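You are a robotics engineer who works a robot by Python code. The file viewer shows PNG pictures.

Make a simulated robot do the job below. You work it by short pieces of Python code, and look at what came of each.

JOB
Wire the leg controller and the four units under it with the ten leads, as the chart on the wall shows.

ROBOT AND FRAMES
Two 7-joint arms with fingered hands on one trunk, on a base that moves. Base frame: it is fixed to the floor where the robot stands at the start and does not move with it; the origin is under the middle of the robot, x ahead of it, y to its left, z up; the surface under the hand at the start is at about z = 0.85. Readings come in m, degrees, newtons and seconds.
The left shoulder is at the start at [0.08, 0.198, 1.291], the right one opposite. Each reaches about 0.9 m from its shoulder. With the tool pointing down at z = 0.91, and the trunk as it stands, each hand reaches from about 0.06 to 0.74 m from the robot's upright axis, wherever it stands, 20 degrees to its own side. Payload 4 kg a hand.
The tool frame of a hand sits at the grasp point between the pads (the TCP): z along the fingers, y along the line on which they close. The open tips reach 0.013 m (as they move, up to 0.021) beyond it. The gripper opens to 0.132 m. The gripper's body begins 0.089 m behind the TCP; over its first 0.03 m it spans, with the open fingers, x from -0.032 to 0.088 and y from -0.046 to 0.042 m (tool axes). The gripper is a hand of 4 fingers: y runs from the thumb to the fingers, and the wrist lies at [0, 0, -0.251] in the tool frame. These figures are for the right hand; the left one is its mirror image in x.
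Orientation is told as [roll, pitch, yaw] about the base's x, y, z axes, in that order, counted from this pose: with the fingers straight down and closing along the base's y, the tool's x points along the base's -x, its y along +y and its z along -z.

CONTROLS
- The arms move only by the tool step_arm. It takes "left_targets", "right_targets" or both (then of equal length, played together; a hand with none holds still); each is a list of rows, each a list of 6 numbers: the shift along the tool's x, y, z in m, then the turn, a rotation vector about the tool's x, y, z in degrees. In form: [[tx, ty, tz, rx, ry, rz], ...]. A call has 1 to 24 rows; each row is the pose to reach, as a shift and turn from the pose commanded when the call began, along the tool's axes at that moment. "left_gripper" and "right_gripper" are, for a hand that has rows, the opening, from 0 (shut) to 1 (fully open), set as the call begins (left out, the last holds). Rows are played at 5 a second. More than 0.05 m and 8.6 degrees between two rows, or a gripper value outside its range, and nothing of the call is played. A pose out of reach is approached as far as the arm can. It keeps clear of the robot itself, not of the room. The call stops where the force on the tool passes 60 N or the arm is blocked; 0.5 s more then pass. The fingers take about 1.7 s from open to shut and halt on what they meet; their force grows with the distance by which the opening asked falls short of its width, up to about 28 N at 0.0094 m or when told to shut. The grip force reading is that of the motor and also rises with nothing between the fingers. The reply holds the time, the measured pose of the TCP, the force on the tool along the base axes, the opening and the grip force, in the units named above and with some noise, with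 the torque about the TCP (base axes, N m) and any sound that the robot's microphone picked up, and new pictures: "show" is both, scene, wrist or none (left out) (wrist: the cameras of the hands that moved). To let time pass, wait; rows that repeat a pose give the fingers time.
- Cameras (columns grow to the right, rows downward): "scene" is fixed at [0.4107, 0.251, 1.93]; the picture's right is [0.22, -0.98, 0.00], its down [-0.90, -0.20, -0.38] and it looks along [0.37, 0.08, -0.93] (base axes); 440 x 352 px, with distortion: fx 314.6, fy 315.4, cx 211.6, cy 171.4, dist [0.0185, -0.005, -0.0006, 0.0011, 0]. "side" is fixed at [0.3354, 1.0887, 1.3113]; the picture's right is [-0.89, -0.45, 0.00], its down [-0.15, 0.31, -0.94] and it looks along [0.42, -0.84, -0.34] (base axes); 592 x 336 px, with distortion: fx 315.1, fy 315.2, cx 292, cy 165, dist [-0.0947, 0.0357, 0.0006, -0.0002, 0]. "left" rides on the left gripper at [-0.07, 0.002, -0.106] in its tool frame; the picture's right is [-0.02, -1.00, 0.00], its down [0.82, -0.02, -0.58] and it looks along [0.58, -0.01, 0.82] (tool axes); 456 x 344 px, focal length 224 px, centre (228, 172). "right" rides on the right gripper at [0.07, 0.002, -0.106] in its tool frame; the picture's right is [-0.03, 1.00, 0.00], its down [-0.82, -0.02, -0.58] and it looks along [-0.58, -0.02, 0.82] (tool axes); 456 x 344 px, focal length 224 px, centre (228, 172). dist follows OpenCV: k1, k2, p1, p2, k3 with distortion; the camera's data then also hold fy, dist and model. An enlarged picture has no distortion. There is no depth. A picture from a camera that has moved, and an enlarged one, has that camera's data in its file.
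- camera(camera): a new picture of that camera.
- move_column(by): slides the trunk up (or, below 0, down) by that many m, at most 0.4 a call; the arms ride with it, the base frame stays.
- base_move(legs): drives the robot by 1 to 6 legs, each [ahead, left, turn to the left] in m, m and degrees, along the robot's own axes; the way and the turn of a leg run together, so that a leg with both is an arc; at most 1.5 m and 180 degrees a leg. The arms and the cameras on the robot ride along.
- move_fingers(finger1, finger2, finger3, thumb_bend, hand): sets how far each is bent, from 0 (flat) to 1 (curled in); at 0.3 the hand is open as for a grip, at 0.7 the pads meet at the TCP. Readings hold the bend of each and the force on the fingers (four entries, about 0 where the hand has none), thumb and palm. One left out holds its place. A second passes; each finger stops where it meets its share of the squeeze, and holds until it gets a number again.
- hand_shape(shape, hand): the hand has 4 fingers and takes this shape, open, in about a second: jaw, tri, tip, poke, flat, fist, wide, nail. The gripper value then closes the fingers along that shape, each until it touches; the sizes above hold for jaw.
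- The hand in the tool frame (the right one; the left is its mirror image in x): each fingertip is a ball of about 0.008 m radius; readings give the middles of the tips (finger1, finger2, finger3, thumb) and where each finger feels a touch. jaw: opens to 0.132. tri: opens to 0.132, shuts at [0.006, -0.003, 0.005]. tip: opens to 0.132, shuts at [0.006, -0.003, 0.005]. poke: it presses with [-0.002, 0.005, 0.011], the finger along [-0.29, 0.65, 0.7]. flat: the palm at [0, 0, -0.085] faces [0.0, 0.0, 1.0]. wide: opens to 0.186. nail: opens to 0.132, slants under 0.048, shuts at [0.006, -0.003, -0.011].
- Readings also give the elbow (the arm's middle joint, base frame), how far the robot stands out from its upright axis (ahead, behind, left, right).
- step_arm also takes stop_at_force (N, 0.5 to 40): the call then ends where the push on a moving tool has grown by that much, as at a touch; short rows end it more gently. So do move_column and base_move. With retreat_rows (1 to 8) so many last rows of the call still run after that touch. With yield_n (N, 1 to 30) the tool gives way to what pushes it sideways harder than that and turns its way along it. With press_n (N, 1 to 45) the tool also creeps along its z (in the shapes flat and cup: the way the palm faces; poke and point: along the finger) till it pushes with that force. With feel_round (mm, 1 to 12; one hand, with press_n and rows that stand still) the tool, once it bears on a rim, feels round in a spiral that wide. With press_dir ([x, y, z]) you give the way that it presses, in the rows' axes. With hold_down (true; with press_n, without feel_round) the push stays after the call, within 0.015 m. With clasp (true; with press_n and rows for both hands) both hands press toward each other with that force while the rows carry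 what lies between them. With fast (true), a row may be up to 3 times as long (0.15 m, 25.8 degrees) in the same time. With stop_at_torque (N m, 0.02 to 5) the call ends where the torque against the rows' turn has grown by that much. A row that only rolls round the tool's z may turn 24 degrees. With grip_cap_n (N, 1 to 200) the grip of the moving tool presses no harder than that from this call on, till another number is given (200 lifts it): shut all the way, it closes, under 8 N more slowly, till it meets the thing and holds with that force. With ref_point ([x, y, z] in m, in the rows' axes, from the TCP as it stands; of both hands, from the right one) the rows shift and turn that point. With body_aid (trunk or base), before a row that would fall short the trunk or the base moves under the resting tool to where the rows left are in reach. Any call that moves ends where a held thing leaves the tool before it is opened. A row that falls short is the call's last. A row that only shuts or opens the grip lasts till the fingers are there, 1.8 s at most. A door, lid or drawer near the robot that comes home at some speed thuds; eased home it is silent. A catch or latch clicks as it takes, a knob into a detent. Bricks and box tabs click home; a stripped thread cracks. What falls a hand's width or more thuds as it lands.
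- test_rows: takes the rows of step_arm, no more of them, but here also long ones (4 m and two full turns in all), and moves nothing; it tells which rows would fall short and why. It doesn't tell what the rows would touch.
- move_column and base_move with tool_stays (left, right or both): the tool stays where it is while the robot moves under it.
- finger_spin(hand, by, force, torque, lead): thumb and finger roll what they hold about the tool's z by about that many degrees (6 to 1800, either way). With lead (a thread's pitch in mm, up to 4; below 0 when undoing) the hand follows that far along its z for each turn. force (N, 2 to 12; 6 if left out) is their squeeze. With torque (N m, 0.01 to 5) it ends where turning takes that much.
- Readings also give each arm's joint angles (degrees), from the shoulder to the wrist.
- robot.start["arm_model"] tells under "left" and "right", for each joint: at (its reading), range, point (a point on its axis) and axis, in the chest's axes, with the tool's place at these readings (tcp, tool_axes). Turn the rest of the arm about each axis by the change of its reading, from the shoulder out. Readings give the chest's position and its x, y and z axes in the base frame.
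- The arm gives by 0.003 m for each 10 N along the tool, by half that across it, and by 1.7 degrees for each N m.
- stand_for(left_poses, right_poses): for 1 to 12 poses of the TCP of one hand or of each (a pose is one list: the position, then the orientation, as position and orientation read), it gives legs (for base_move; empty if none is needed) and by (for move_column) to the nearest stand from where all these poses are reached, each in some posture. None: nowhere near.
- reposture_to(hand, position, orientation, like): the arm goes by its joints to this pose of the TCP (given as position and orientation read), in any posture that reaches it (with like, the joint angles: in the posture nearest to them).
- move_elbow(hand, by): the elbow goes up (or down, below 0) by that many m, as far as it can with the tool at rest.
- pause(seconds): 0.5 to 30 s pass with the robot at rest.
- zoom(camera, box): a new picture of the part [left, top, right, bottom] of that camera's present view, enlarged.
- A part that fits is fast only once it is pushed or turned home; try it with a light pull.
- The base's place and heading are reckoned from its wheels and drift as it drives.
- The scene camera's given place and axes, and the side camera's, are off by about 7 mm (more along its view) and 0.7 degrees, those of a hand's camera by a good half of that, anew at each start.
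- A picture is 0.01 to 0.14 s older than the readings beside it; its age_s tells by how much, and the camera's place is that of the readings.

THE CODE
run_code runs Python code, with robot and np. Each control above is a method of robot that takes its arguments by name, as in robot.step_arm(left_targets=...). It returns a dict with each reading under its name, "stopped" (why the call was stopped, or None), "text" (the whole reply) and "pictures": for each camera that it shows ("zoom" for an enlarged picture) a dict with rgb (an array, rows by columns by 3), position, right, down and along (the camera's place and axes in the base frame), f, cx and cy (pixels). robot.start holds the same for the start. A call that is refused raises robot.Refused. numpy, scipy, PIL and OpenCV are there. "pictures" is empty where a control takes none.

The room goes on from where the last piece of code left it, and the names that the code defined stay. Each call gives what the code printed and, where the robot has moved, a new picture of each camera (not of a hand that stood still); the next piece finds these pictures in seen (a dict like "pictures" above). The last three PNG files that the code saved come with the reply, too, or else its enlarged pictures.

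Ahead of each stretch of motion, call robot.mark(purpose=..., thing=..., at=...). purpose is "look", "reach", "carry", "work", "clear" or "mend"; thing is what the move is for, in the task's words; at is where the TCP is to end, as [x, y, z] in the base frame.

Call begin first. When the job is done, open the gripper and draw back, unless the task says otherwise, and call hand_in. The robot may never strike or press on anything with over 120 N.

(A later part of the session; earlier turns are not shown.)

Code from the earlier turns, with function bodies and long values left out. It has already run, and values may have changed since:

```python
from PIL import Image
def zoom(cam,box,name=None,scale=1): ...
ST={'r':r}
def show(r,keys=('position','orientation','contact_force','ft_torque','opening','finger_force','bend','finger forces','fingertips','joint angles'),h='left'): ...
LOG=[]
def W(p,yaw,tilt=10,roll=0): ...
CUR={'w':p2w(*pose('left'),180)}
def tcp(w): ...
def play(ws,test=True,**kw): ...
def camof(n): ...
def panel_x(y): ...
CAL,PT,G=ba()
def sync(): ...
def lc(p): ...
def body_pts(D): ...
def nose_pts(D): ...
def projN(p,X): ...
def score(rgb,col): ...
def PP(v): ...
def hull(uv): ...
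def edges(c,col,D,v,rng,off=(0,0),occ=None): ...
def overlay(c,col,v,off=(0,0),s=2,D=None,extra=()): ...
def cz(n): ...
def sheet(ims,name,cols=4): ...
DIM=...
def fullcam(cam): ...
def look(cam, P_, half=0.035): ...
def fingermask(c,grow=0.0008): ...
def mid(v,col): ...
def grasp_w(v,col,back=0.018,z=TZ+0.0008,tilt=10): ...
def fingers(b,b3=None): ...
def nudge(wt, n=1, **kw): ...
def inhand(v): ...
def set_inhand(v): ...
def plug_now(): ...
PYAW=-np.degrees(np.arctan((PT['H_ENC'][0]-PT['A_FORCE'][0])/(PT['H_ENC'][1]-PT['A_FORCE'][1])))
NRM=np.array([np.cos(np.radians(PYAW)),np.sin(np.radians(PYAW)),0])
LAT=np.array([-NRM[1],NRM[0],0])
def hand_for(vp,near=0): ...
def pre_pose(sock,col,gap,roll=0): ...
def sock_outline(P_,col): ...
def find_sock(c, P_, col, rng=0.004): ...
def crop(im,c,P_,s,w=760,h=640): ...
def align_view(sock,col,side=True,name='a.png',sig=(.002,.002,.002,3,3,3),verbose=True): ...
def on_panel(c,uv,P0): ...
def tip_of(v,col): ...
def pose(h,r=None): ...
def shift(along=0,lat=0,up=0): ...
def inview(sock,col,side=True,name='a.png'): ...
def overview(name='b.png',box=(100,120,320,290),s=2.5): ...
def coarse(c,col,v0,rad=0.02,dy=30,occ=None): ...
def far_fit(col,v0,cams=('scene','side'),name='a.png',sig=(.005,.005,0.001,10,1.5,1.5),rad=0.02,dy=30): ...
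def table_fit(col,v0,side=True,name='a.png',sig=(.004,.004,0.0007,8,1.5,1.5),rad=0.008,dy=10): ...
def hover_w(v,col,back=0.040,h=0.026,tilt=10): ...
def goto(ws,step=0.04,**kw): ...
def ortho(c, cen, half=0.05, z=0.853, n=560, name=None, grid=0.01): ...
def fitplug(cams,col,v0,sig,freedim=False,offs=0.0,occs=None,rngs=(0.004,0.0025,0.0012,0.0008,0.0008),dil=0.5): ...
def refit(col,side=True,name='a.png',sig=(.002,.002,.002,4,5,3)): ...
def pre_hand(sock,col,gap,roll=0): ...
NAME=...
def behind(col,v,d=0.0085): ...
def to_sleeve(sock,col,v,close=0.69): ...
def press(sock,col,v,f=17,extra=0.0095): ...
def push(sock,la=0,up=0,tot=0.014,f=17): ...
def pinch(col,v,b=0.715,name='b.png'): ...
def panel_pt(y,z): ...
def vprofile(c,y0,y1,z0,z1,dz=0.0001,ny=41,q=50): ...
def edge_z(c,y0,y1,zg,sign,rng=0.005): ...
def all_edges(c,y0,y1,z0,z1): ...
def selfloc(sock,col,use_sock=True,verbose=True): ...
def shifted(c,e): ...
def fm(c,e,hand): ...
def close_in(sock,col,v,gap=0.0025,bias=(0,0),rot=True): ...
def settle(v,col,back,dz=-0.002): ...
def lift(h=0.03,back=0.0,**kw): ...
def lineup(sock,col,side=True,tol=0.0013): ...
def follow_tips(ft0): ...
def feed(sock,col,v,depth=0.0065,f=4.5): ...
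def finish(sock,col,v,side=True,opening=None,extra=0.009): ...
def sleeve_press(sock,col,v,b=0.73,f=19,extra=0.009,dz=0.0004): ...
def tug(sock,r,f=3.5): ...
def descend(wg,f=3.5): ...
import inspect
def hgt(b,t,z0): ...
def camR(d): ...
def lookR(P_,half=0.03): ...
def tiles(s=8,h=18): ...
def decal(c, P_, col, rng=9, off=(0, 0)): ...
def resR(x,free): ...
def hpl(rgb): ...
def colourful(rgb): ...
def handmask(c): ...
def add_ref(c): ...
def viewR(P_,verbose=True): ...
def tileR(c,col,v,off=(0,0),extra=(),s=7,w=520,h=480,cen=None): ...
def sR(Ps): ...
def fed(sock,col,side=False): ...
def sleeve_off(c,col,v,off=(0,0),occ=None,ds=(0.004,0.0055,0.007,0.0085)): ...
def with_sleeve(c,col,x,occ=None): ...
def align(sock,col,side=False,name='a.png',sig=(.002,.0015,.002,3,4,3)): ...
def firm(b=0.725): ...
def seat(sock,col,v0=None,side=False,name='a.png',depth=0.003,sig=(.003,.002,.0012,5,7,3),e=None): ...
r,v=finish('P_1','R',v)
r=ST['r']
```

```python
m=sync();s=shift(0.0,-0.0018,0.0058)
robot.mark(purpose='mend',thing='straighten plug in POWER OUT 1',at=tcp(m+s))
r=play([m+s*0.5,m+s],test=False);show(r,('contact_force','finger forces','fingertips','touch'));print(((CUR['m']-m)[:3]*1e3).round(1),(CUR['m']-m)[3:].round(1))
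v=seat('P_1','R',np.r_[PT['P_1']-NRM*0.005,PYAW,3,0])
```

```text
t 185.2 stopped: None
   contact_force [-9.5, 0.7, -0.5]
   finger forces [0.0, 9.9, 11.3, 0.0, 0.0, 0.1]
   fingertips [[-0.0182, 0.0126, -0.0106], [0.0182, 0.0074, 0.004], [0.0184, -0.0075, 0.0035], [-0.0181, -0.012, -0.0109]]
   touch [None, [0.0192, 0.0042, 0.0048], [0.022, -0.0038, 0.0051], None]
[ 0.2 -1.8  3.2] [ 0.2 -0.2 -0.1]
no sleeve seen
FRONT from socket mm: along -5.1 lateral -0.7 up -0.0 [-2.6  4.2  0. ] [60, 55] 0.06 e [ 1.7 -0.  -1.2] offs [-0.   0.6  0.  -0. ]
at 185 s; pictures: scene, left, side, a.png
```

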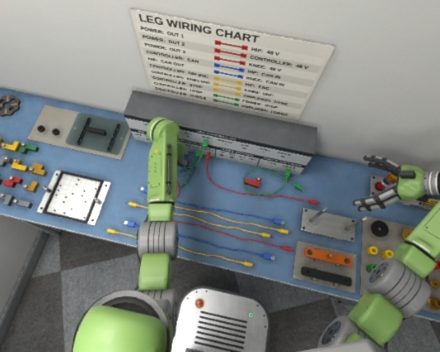

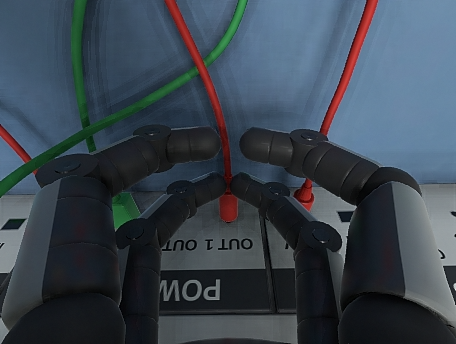

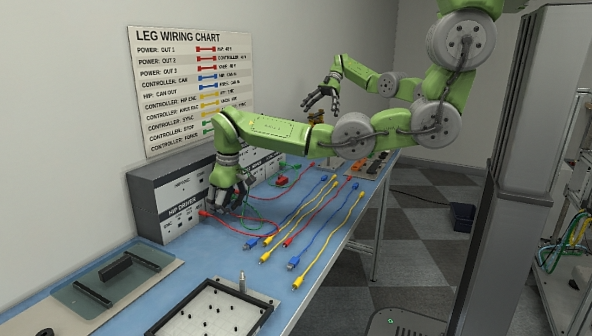

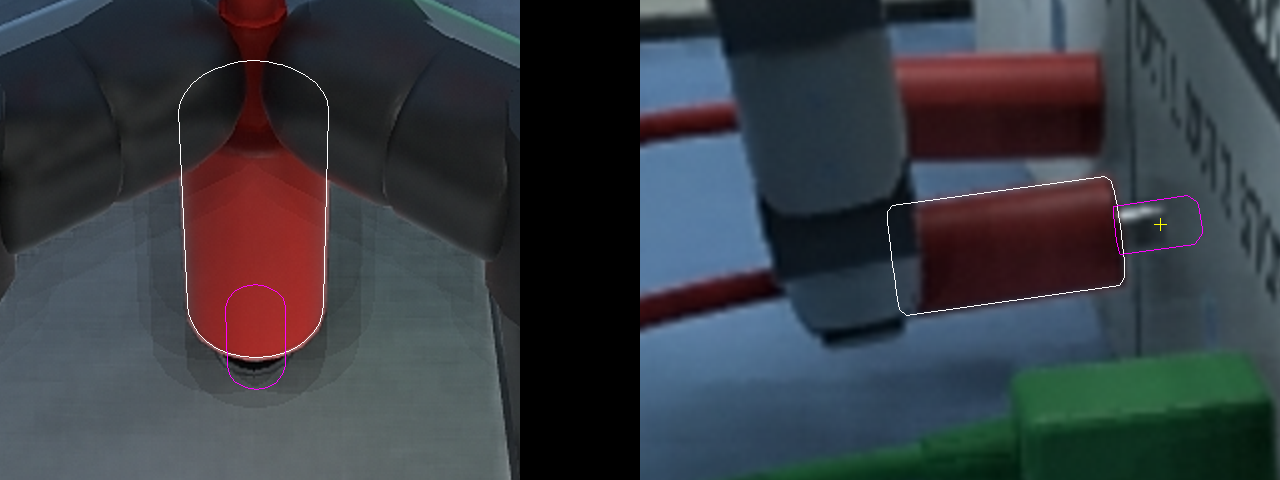

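```python
m=sync();P=[m+shift(d,-0.0005,0.002+0.62*d) for d in (0.002,0.005,0.008,0.011)]
robot.mark(purpose='work',thing='press plug home in POWER OUT 1',at=tcp(m+shift(0.005,0,0.002)))
r=play(P,test=False,stop_at_force=15);show(r,('contact_force','finger forces','fingertips','touch'));print(((CUR['m']-m)[:3]*1e3).round(1),(CUR['m']-m)[3:].round(1))
v=seat('P_1','R',np.r_[PT['P_1']-NRM*0.002,PYAW,1,0])
```

```text
t 186.3 stopped: None
   contact_force [-18.4, -0.1, -4.2]
   finger forces [0.1, 11.7, 13.2, 0.0, 0.0, 0.0]
   fingertips [[-0.0182, 0.0126, -0.0106], [0.0182, 0.0074, 0.004], [0.0184, -0.0075, 0.0035], [-0.0181, -0.012, -0.0109]]
   touch [None, [0.0196, 0.0042, 0.0059], [0.0206, -0.005, 0.0061], None]
  >> heard: snap
[6.2 1.5 7.1] [-0.2 -0.6 -0. ]
no sleeve seen
FRONT from socket mm: along 0.2 lateral 0.6 up 0.7 [-2.7 -2.   0. ] [47, 40] 0.17 e [ 2.1 -0.  -0.7] offs [ 0.2  0.7  0.  -0. ]
at 186 s; pictures: scene, left, side, a.png
```

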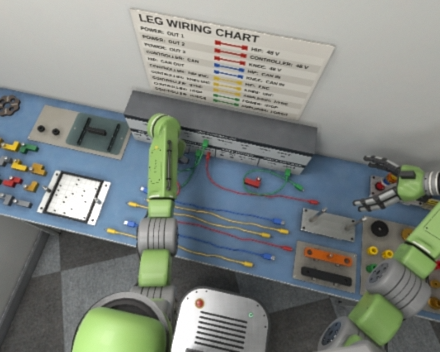

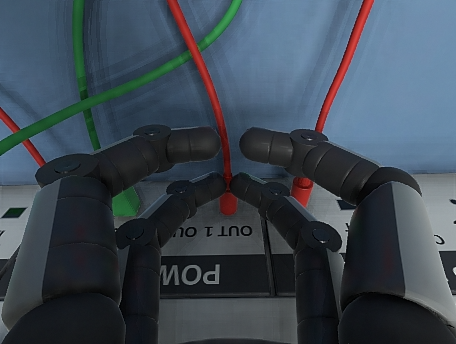

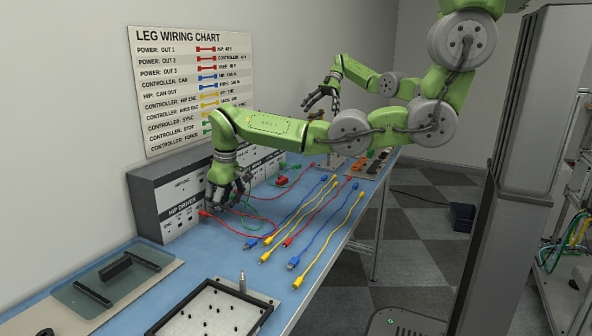

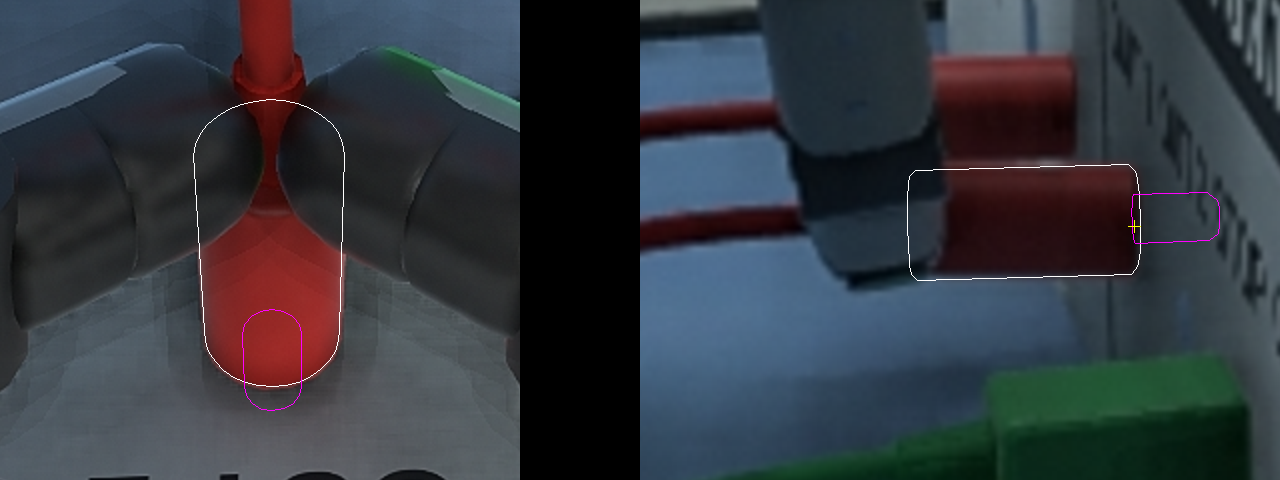

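```python
def tug(sock,r,extra=0.0035):
    m=CUR['w'].copy();F=np.array(r['left_contact_force']);d=max(0,-F[0])*0.00055+extra;dz=F[2]*0.0004
    robot.mark(purpose='work',thing='light pull on plug in '+NAME[sock],at=tcp(sync()+shift(-0.002)));CUR['w']=m
    r=play([m+shift(-d*k,0,dz*k) for k in (0.5,1)],test=False); print('pull',r['left_contact_force'],r['left_finger forces'][1:3],[l for l in r['text'].split('\n') if 'heard' in l]); return r
r=tug('P_1',r)
v=seat('P_1','R',np.r_[PT['P_1']-NRM*0.001,PYAW,1,0])
sc,s=overview('b.png',(100,120,320,290),2.5)
```

```text
STOPPED stopped in row 2 (left hand): the held thing left the tool; the commanded pose is now the measured one
pull [-0.3, 0.1, 0.2] [0.0, 0.1] []
no sleeve seen
FRONT from socket mm: along -0.2 lateral -0.4 up 0.2 [ 0.9  3.6 -0. ] [43, 84] 0.09 e [ 1.6 -0.  -0.2] offs [-0.   0.4  0.  -0. ]
at 188 s; pictures: scene, left, side, a.png, b.png
```

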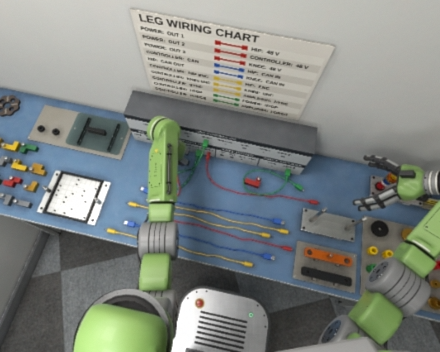

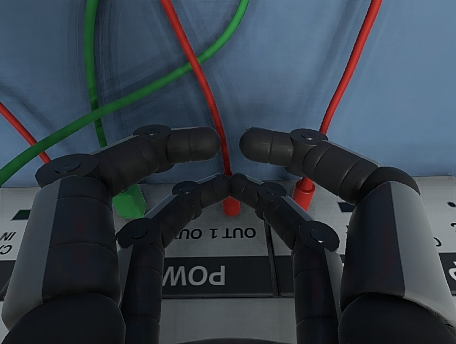

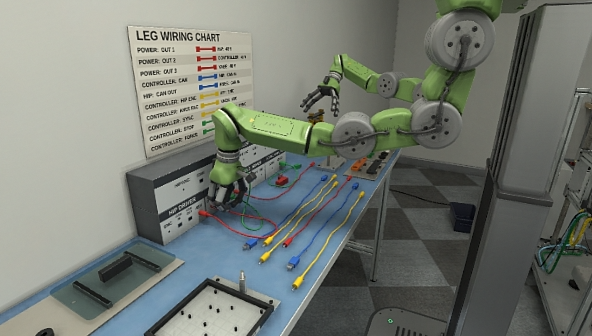

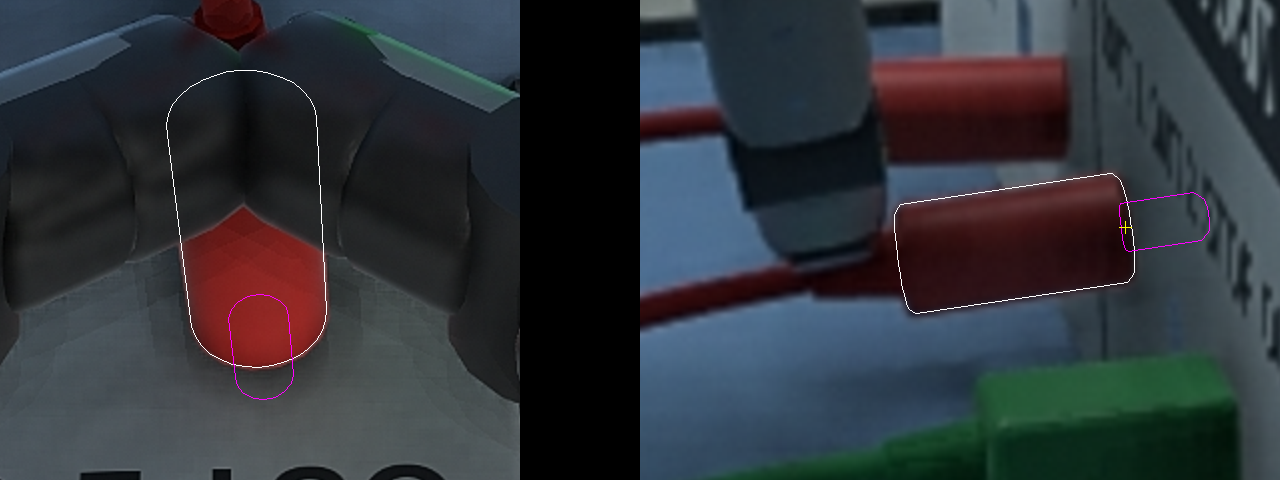

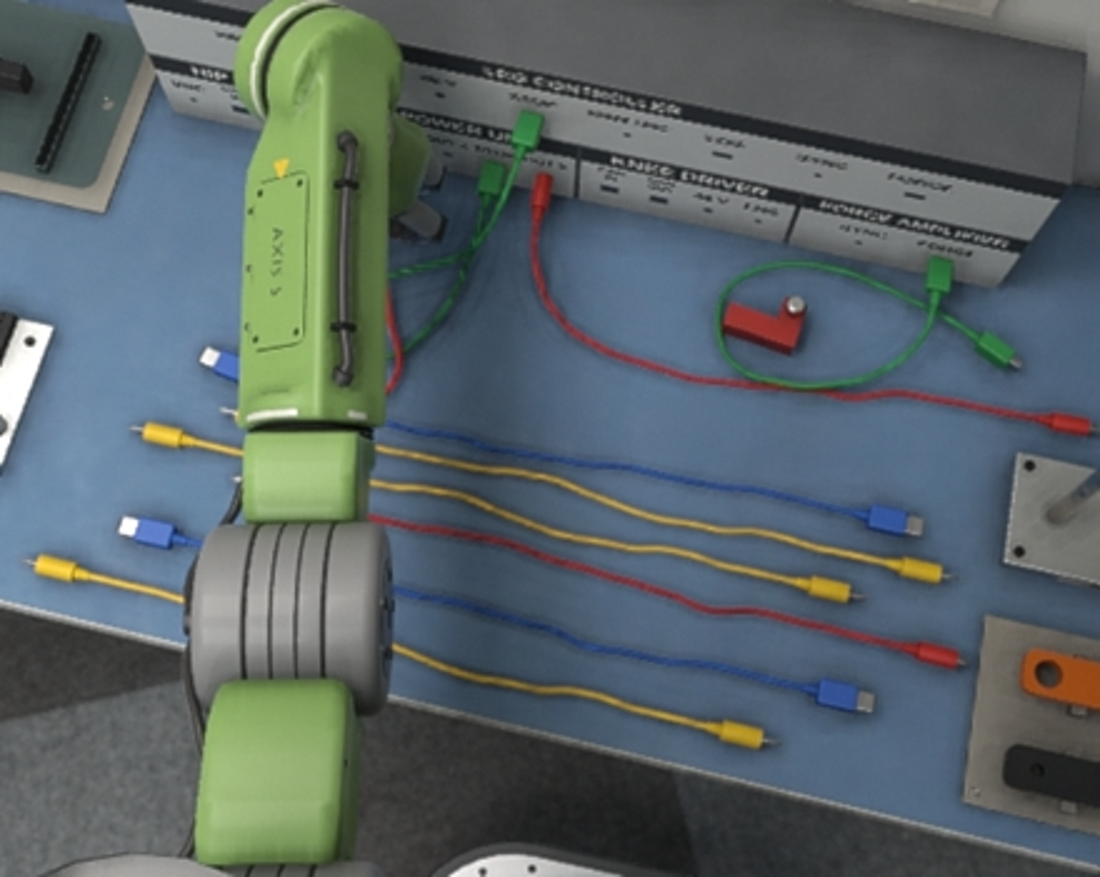

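```python
p=zoom('side',(190,180,310,270),'b.png',2)
vB=far_fit('B',np.r_[0.721,0.5455,0.857,90,0,0],cams=('side',),rad=0.008,dy=10)
c=viewR(np.array([0.80,0.45,0.86]));Image.fromarray(c['rgb']).resize((912,688),Image.BICUBIC).rotate(180).save('c.png')
print(ST['r']['left_joint angles'])
```

```text
plug [ 0.7223  0.5448  0.857  79.4293 -0.3947 -0.5931] edges [80] res 0.13 q 0.39
right view: shift px [3.2 1.4] n 596 corr 0.96
[12.5, 8.4, 55.4, 35.8, 38.8, -111.6, -71.0]
at 188 s; pictures: b.png, a.png, c.png
```

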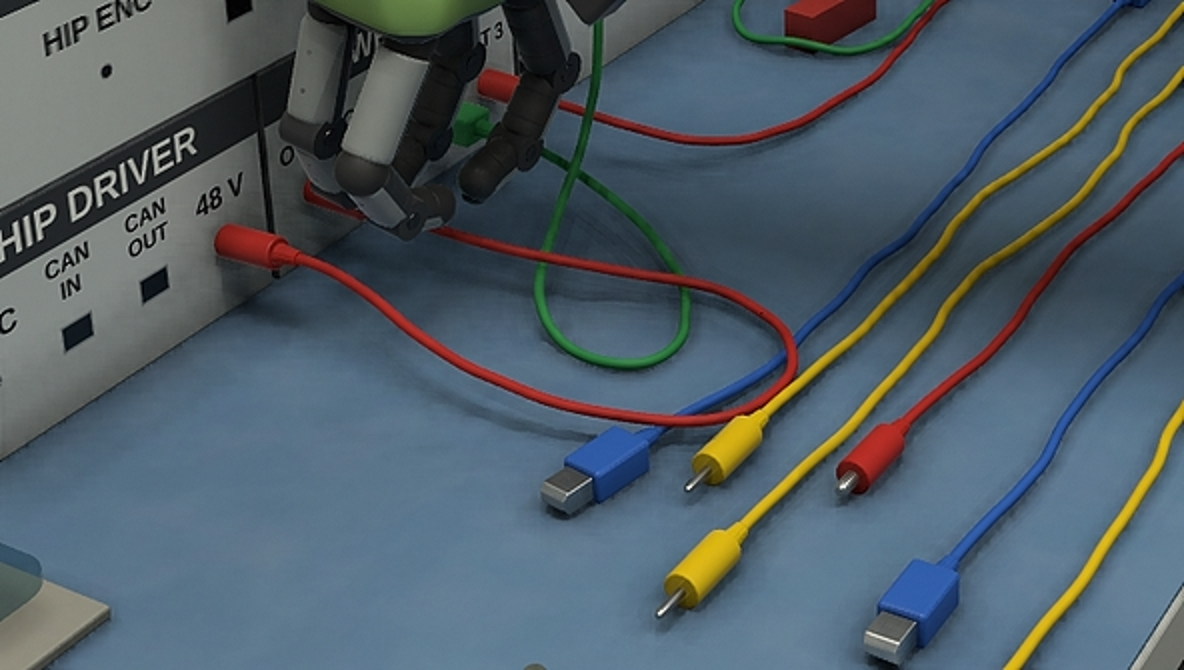

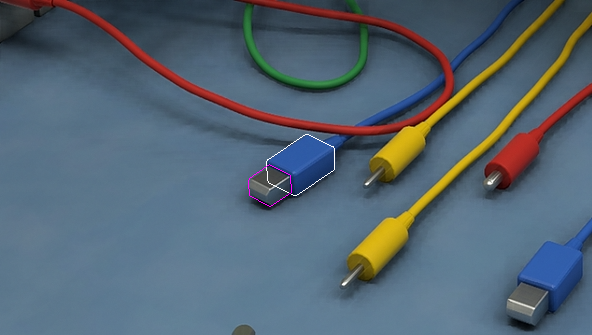

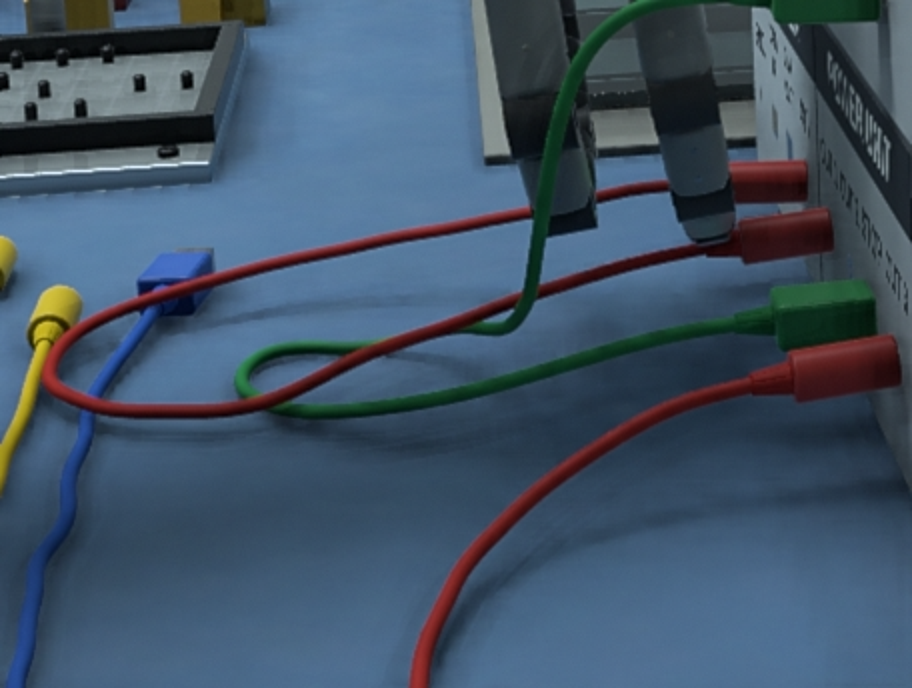

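```python
m=sync();robot.mark(purpose='clear',thing='red lead plug in POWER OUT 1',at=tcp(m+[-0.01,0,0.03,0,0,0]))
fingers(0.638)
wh=hover_w(vB,'B',back=0.026,h=0.028,tilt=8)
robot.mark(purpose='reach',thing='blue lead, plug for HIP CAN OUT',at=tcp(grasp_w(vB,'B',tilt=8)))
r=goto([m+[-0.008,0.003,0.035,0,0,0],W([0.79,0.50,0.925],35,8),wh+[0,0,0.015,-6,0,0],wh]);print(r['left_contact_force'])
v=table_fit('B',vB,rad=0.005,dy=5)
```

```text
[-0.5, 0.2, 0.8]
plug [ 0.7233  0.5444  0.8569 79.641  -0.3457 -0.6168] edges [84, 79] res 0.2 offs [1.3 0.8]
at 192 s; pictures: scene, left, side, a.png
```

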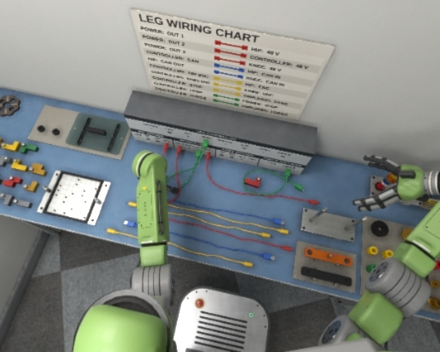

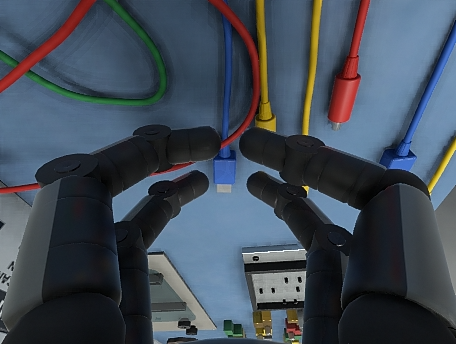

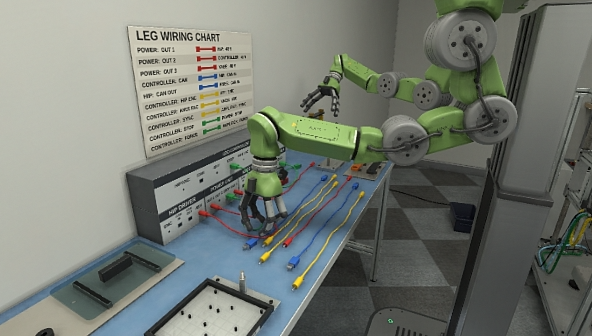

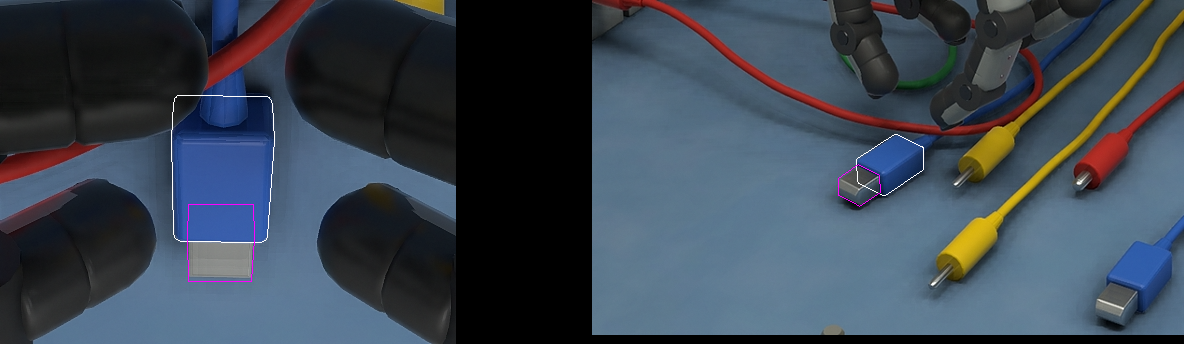

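```python
def down(col,v,back=0.017,tilt=8,f=3.5,side=True,dyaw=0,lat=0):
    wg=grasp_w(v,col,back=back,tilt=tilt);a=np.radians(v[3]);wg[:2]+=lat*np.array([-np.sin(a),np.cos(a)]);wg[3]+=dyaw
    r=descend(wg,f);v=table_fit(col,v,side=side,rad=0,sig=(.002,.002,0.0007,5,3,1.5));ih,dy=inhand(v);print('inhand',(ih*1e3).round(1),round(dy,1))
    ok=abs(ih[0]-back)<0.003 and abs(ih[1]-ih[0]*np.radians(dy))<0.0035 and ih[2]>-0.0042
    return v,ok
v,ok=down('B',v,0.017,4,lat=-0.0005)
if ok: v=pinch('B',v,0.72)
```

```text
STOPPED stopped in row 5 (left hand): the force on the tool changed by as much as was asked; the commanded pose now lies on the row's line, as far along as the tool got
down at [ 0.7204  0.5266  0.8589 79.3286  4.2816 -0.0727] [0.8, 1.0, 1.3] [0.0, 0.4, 0.6, 0.0, 0.0, 0.0] [None, [0.014, 0.0184, 0.0142], [0.014, -0.0189, 0.0133], None]
plug [ 0.7216  0.5434  0.8571 79.4417  3.3332 -0.2303] edges [99, 59] res 0.35 offs [-2.2 -1.4]
inhand [16.8  1.9 -1.8] 0.1
pinch [0.0, 6.9, 10.5, 0.0, 0.1, 0.0] [[0.0178, 0.0126, 0.0053], [0.0184, -0.0161, 0.0082]] [-1.6, 0.0, 3.4]
plug [ 0.7221  0.5453  0.8585 80.3617  3.2687 -1.1005] edges [57, 57] res 0.28 offs [2.1 0.1]
inhand (array([ 0.0166,  0.0027, -0.0025]), np.float64(1.1435568409777943))
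at 195 s; pictures: scene, left, side, a.png, b.png
```

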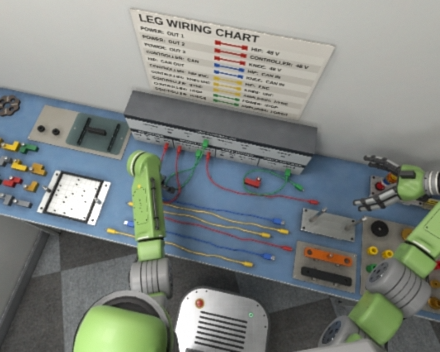

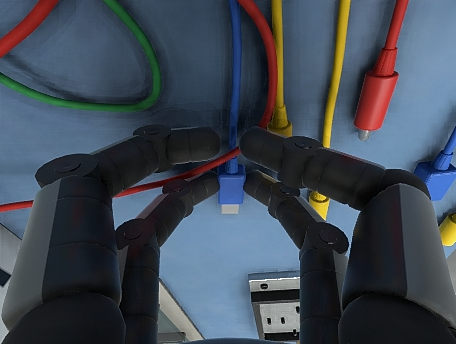

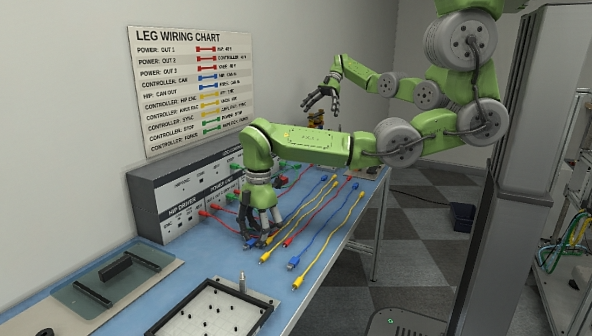

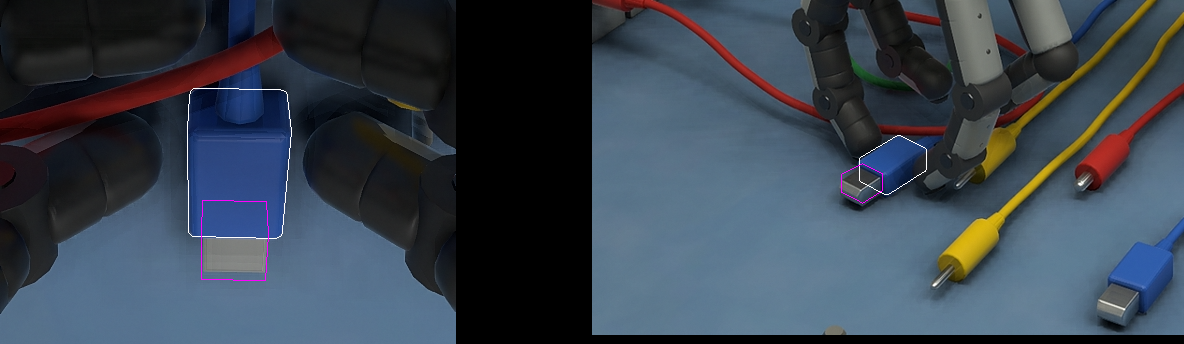

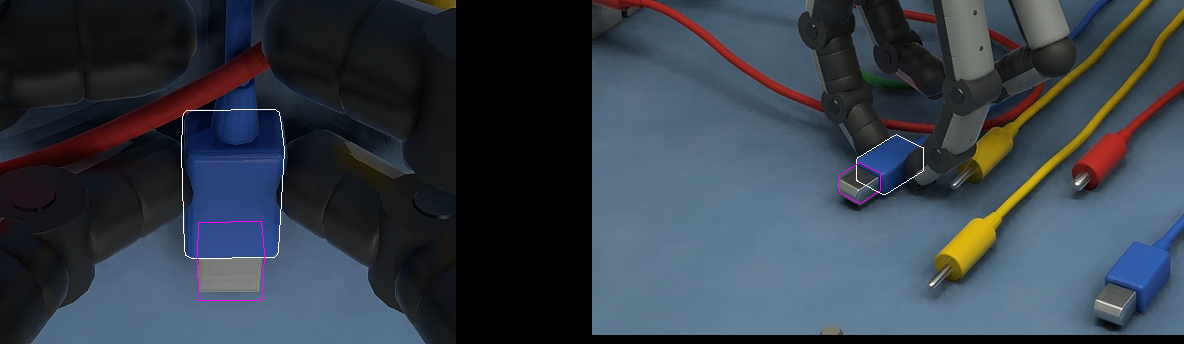

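```python
def carry(sock,col,via,gap=0.008,dz=0.001,b=0.722,step=0.04):
    wt=pre_hand(sock,col,gap);wt[2]+=dz
    robot.mark(purpose='carry',thing={'B':'blue','R':'red','Y':'yellow','G':'green'}[col]+' lead plug to '+NAME[sock],at=tcp(wt))
    ft0=np.array(ST['r']['left_fingertips'])[1:3].mean(0);sync()
    r=goto(via(wt)+[wt],step=step);print('arrived',r['left_contact_force'],r['left_finger forces'],r['left_fingertips'][1:3],wt);follow_tips(ft0)
    if r['stopped'] or min(r['left_finger forces'][1:3])<1.5: print('LOST?');return None
    if min(r['left_finger forces'][1:3])<5.5: firm(b)
    return align(sock,col)[0]
v0=v.copy();v0[4]=0;set_inhand(v0)
m=sync()
v=carry('H_OUT','B',lambda wt:[m+[0.001,0.006,0.007,0,0,0],m+[0.012,0.055,0.012,-8,0,0],W([0.785,0.588,0.885],42,4),wt+shift(-0.028,0.008,0.005)+[0,0,0,6,0,0]])
```

```text
arrived [-0.6, -0.1, 0.2] [0.0, 6.9, 6.8, 0.0, 0.1, 0.0] [[0.0178, 0.0126, 0.0053], [0.0184, -0.0161, 0.0082]] [ 0.8724  0.5409  0.8846 -2.0428  4.3162  1.1872]
selfloc [1.48, 1.01, ('sock', np.float64(1.85))] area 1.01 e mm [1.7 0.5 0.5]
sleeve -1.2 mm -> pitch 2.3
angles [-1.6  2.3 -1.6] moved in hand [ 1.  -0.1 -1.1] [-0.8  1.9 -1.2] [46, 10] 0.18 right off [-0. -0.] [-0.76  0.23]
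TIP from socket mm: along -8.9 lateral 1.4 up -0.0
at 198 s; pictures: scene, left, side, a.png
```

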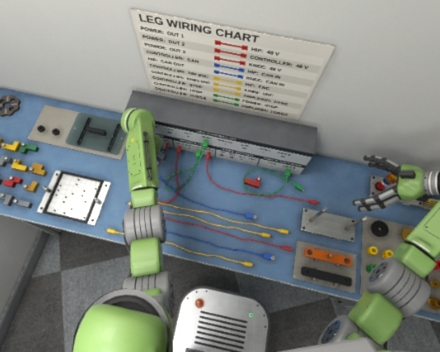

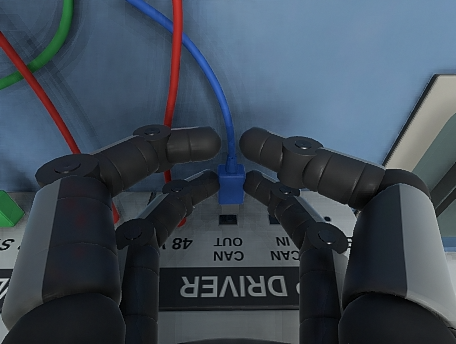

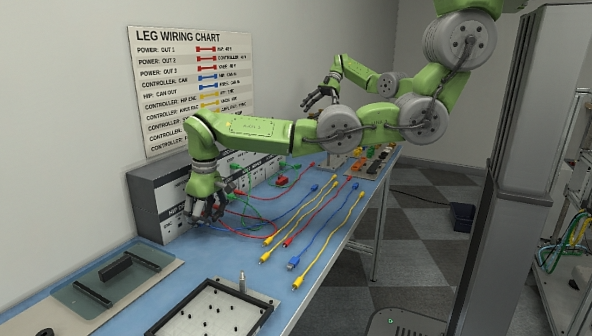

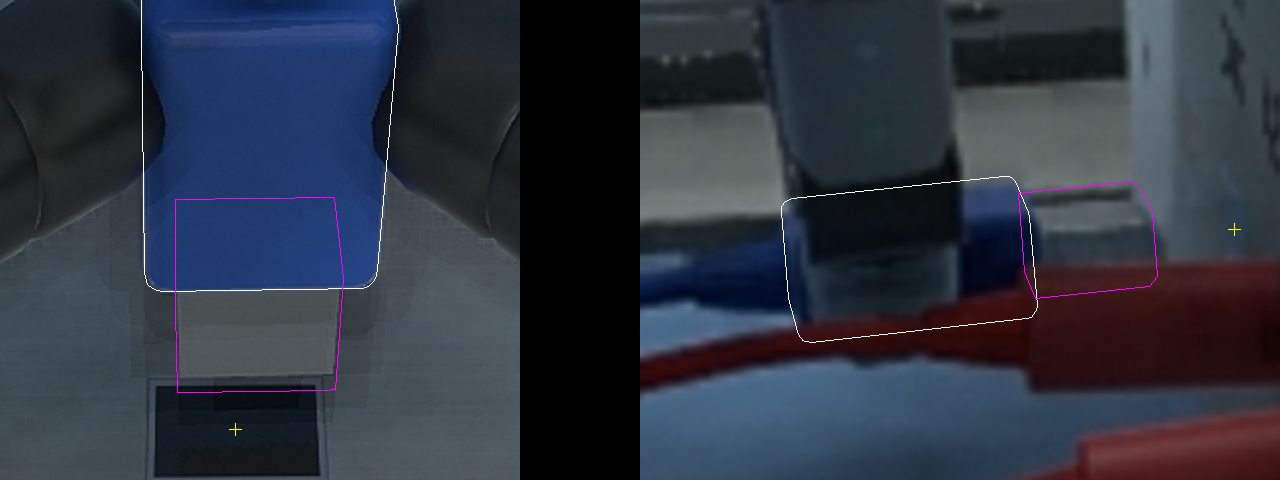

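```python
src=inspect.getsource(fitplug).replace("sg=np.r_[sig,[dil*3]*3,","sg=np.r_[sig,[0.25 if (i<nc and 'rep' in cams[i]) else dil*3 for i in range(3)],")
import linecache
def redefine(src,tag):
    fn='<redef-%s>'%tag;linecache.cache[fn]=(len(src),None,src.splitlines(True),fn);exec(compile(src,fn,'exec'),globals())
redefine(src,'fitplug')
v,S=align('H_OUT','B',name='b.png')
close_in('H_OUT','B',v,0.0035)
v,S=align('H_OUT','B')
```

```text
selfloc [1.48, 1.01, ('sock', np.float64(1.85))] area 1.01 e mm [1.7 0.5 0.5]
sleeve 0.0 mm -> pitch 1.8
angles [-1.7  1.8 -1.9] moved in hand [ 0.4 -0.  -0.5] [-0.2 -0.5 -0.3] [47, 9] 0.16 right off [ 0. -0.] [-0.51 -0.01]
TIP from socket mm: along -8.4 lateral 1.3 up -0.6
asked [ 4.9 -1.4  0.6] [0.3, -0.8, 0.5]
selfloc [0.7, 0.42] area 0.69 e mm [ 1.  -0.   0.1]
sleeve 0.2 mm -> pitch 1.0
angles [-1.6  1.  -1.8] moved in hand [ 0.2  0.  -0.3] [-0.  -0.7  0.1] [51, 13] 0.17 right off [ 0. -0.] [-0.3  -0.03]
TIP from socket mm: along -4.1 lateral -1.2 up -0.3
at 199 s; pictures: scene, left, side, b.png, a.png
```

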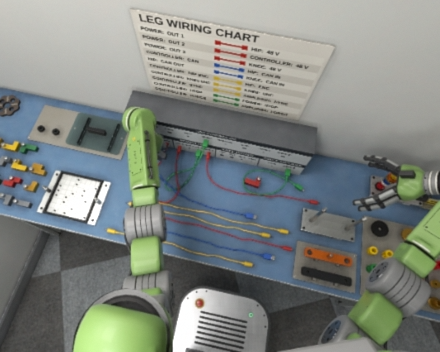

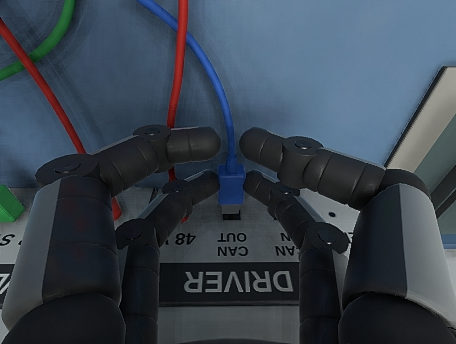

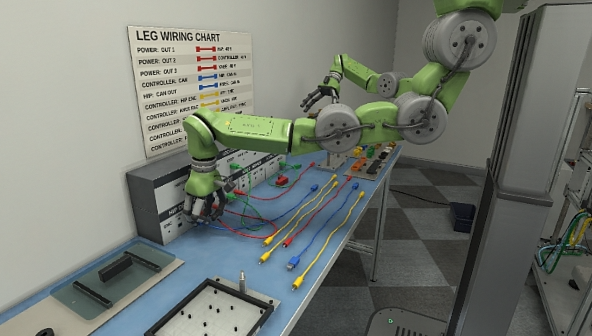

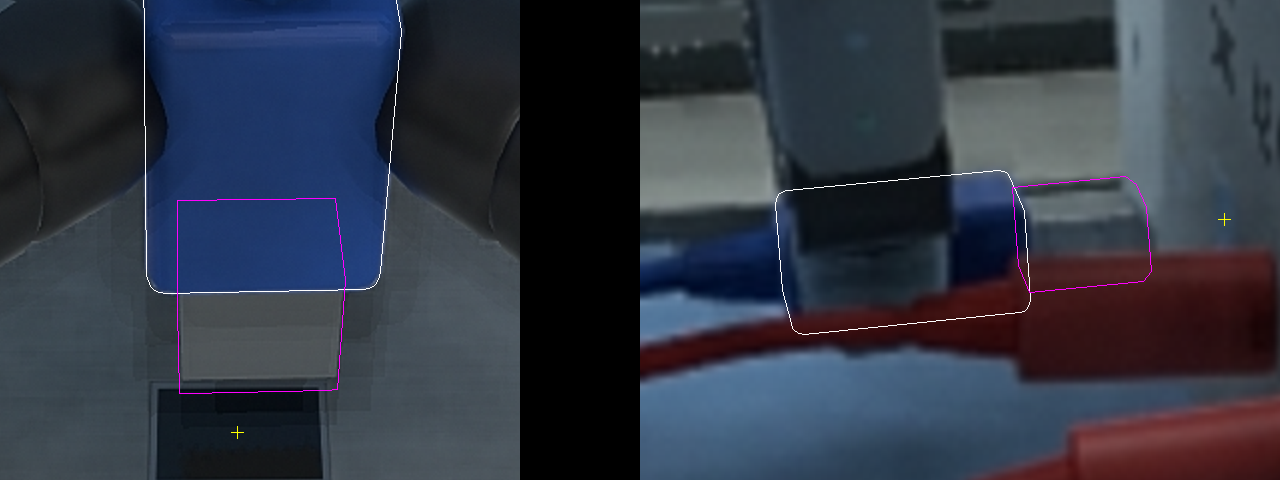

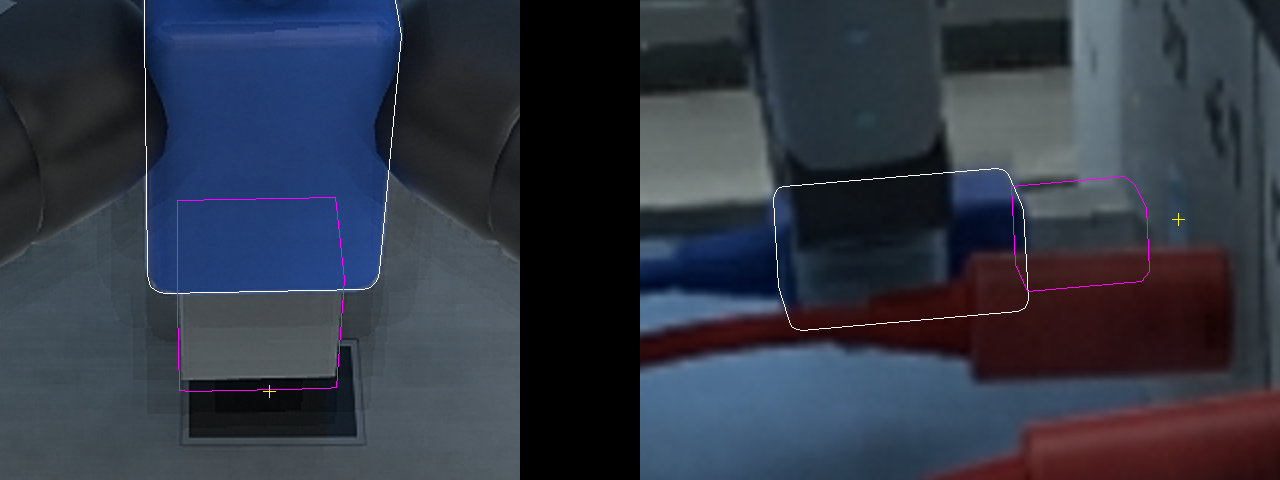

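```python
v2=v.copy();v2[2]-=0.0003
r=feed('H_OUT','B',v2,depth=0.009,f=6)
v=fed('H_OUT','B')
```

```text
STOPPED stopped in row 4 (left hand): the force on the tool changed by as much as was asked; the commanded pose now lies on the row's line, as far along as the tool got
feed [-2.7, -0.6, 0.5] [7.4, 7.2] moved [12.3  2.  -0.4] asked [13.1  1.   0.6]
sleeve 3.3 mm -> pitch 2.2
FRONT from socket mm: along -6.0 lateral 0.9 up -0.4 [-2.   2.2 -1.5] [69, 19] 0.25 e [ 2.1 -0.  -0.7] offs [ 0.1  0.8  0.  -0. ]
at 201 s; pictures: scene, left, side, a.png
```

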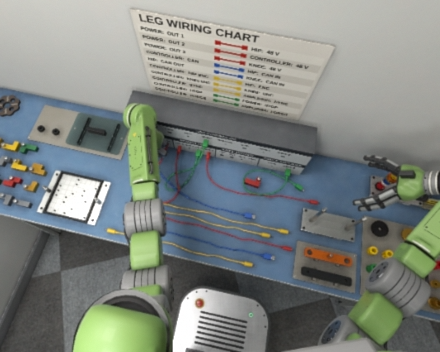

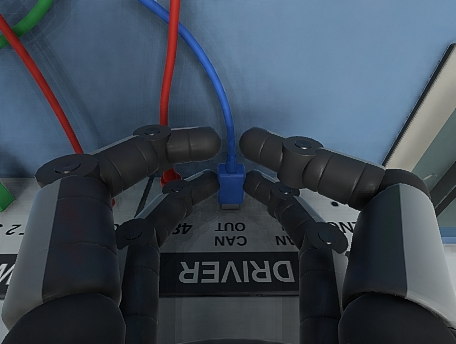

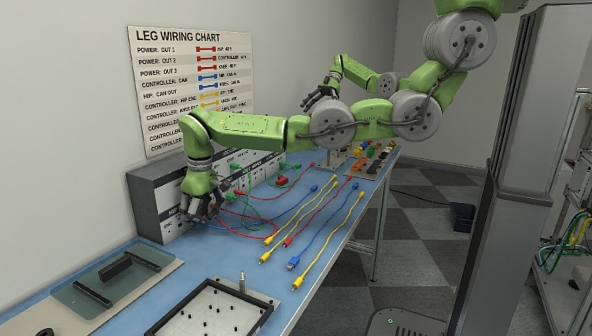

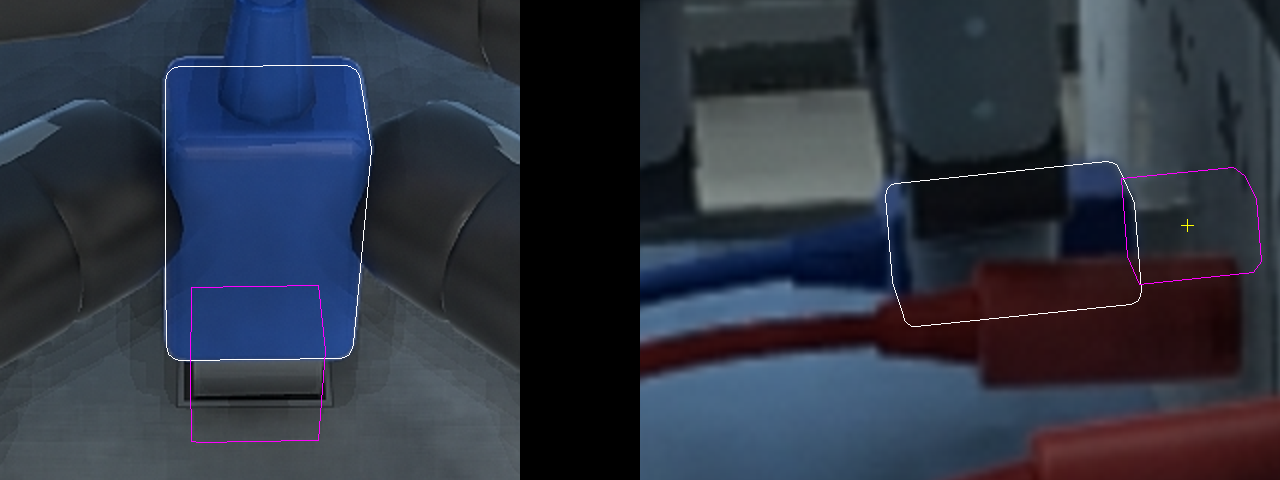

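```python
def push(sock,la=0,up=0,tot=0.016,f=28):
    m=sync();ds=list(np.arange(0.003,tot-0.0015,0.0035))+[tot]
    robot.mark(purpose='work',thing='press plug home in '+NAME[sock],at=tcp(m+shift(0.006,la,up)))
    r=play([m+shift(d,la,up+0.15*d) for d in ds],test=False,stop_at_force=f)
    show(r,('contact_force','finger forces','fingertips')); print('moved',((CUR['m']-m)[:3]*1e3).round(1),'asked',(shift(tot,la,up+0.15*tot)[:3]*1e3).round(1))
    return r
def sleeve_press(sock,col,v,b=0.73,f=28,extra=0.009,dz=-0.0004):
    e=CUR['e'];m=sync();X,R=PP(v);bp=behind(col,v,0.0078)
    gap=(PT[sock]-X)@NRM;mouth=X+R[:,0]*gap
    bp[2]=PT[sock][2]+0.75*(bp[2]-PT[sock][2])
    wt=m.copy();wt[:3]=bp+e+[0,0,dz]
    robot.mark(purpose='work',thing='press plug home in '+NAME[sock],at=tcp(wt+shift(gap)))
    r=play([m+(wt-m)*0.5,wt],test=False)
    r=fingers(b); ft=r['left_fingertips'];print('sleeve',r['left_finger forces'],r['left_contact_force'],ft[1:3],r.get('left_touch'))
    if min(r['left_finger forces'][1:3])<3 or ft[1][1]-ft[2][1]<0.0138: print('WEAK hold on sleeve'); return None
    d=mouth-bp;la=d@LAT;up=PT[sock][2]-bp[2]-0.0005
    return push(sock,la,up,gap+0.001+extra,f)
r,v=finish('H_OUT','B',v)
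```

```text
sleeve 4.2 mm -> pitch 1.7
FRONT from socket mm: along -6.0 lateral -1.0 up -0.4 [ 2.3  1.7 -0.9] [75, 23] 0.26 e [ 1.5 -0.  -1.4] offs [-0.3  0.6  0.  -0. ]
STOPPED stopped in row 1 (left hand): the held thing left the tool; the commanded pose is now the measured one
sleeve [0.1, 9.0, 8.8, 0.0, 0.0, 0.0] [-0.7, 0.0, 0.3] [[0.018, 0.0135, 0.0058], [0.0179, -0.0142, 0.0047]] [None, [0.0181, 0.0081, 0.0054], [0.0189, -0.0083, 0.0055], None]
t 204.9 stopped: None
   contact_force [-10.6, -0.7, -0.2]
   finger forces [0.0, 10.2, 8.9, 0.0, 0.0, 0.1]
   fingertips [[-0.0182, 0.0126, -0.0106], [0.018, 0.0135, 0.0058], [0.0175, -0.0129, 0.0052], [-0.0181, -0.012, -0.0109]]
moved [10.1  2.4  1.2] asked [16.   1.9  2.9]
sleeve 0.6 mm -> pitch -0.2
FRONT from socket mm: along -4.5 lateral -0.0 up 1.6 [-0.1 -0.2  0.5] [48, 27] 0.36 e [ 1.8 -0.  -1.5] offs [-0.4 -1.8 -0.1  0.2]
at 205 s; pictures: scene, left, side, b.png, a.png
```

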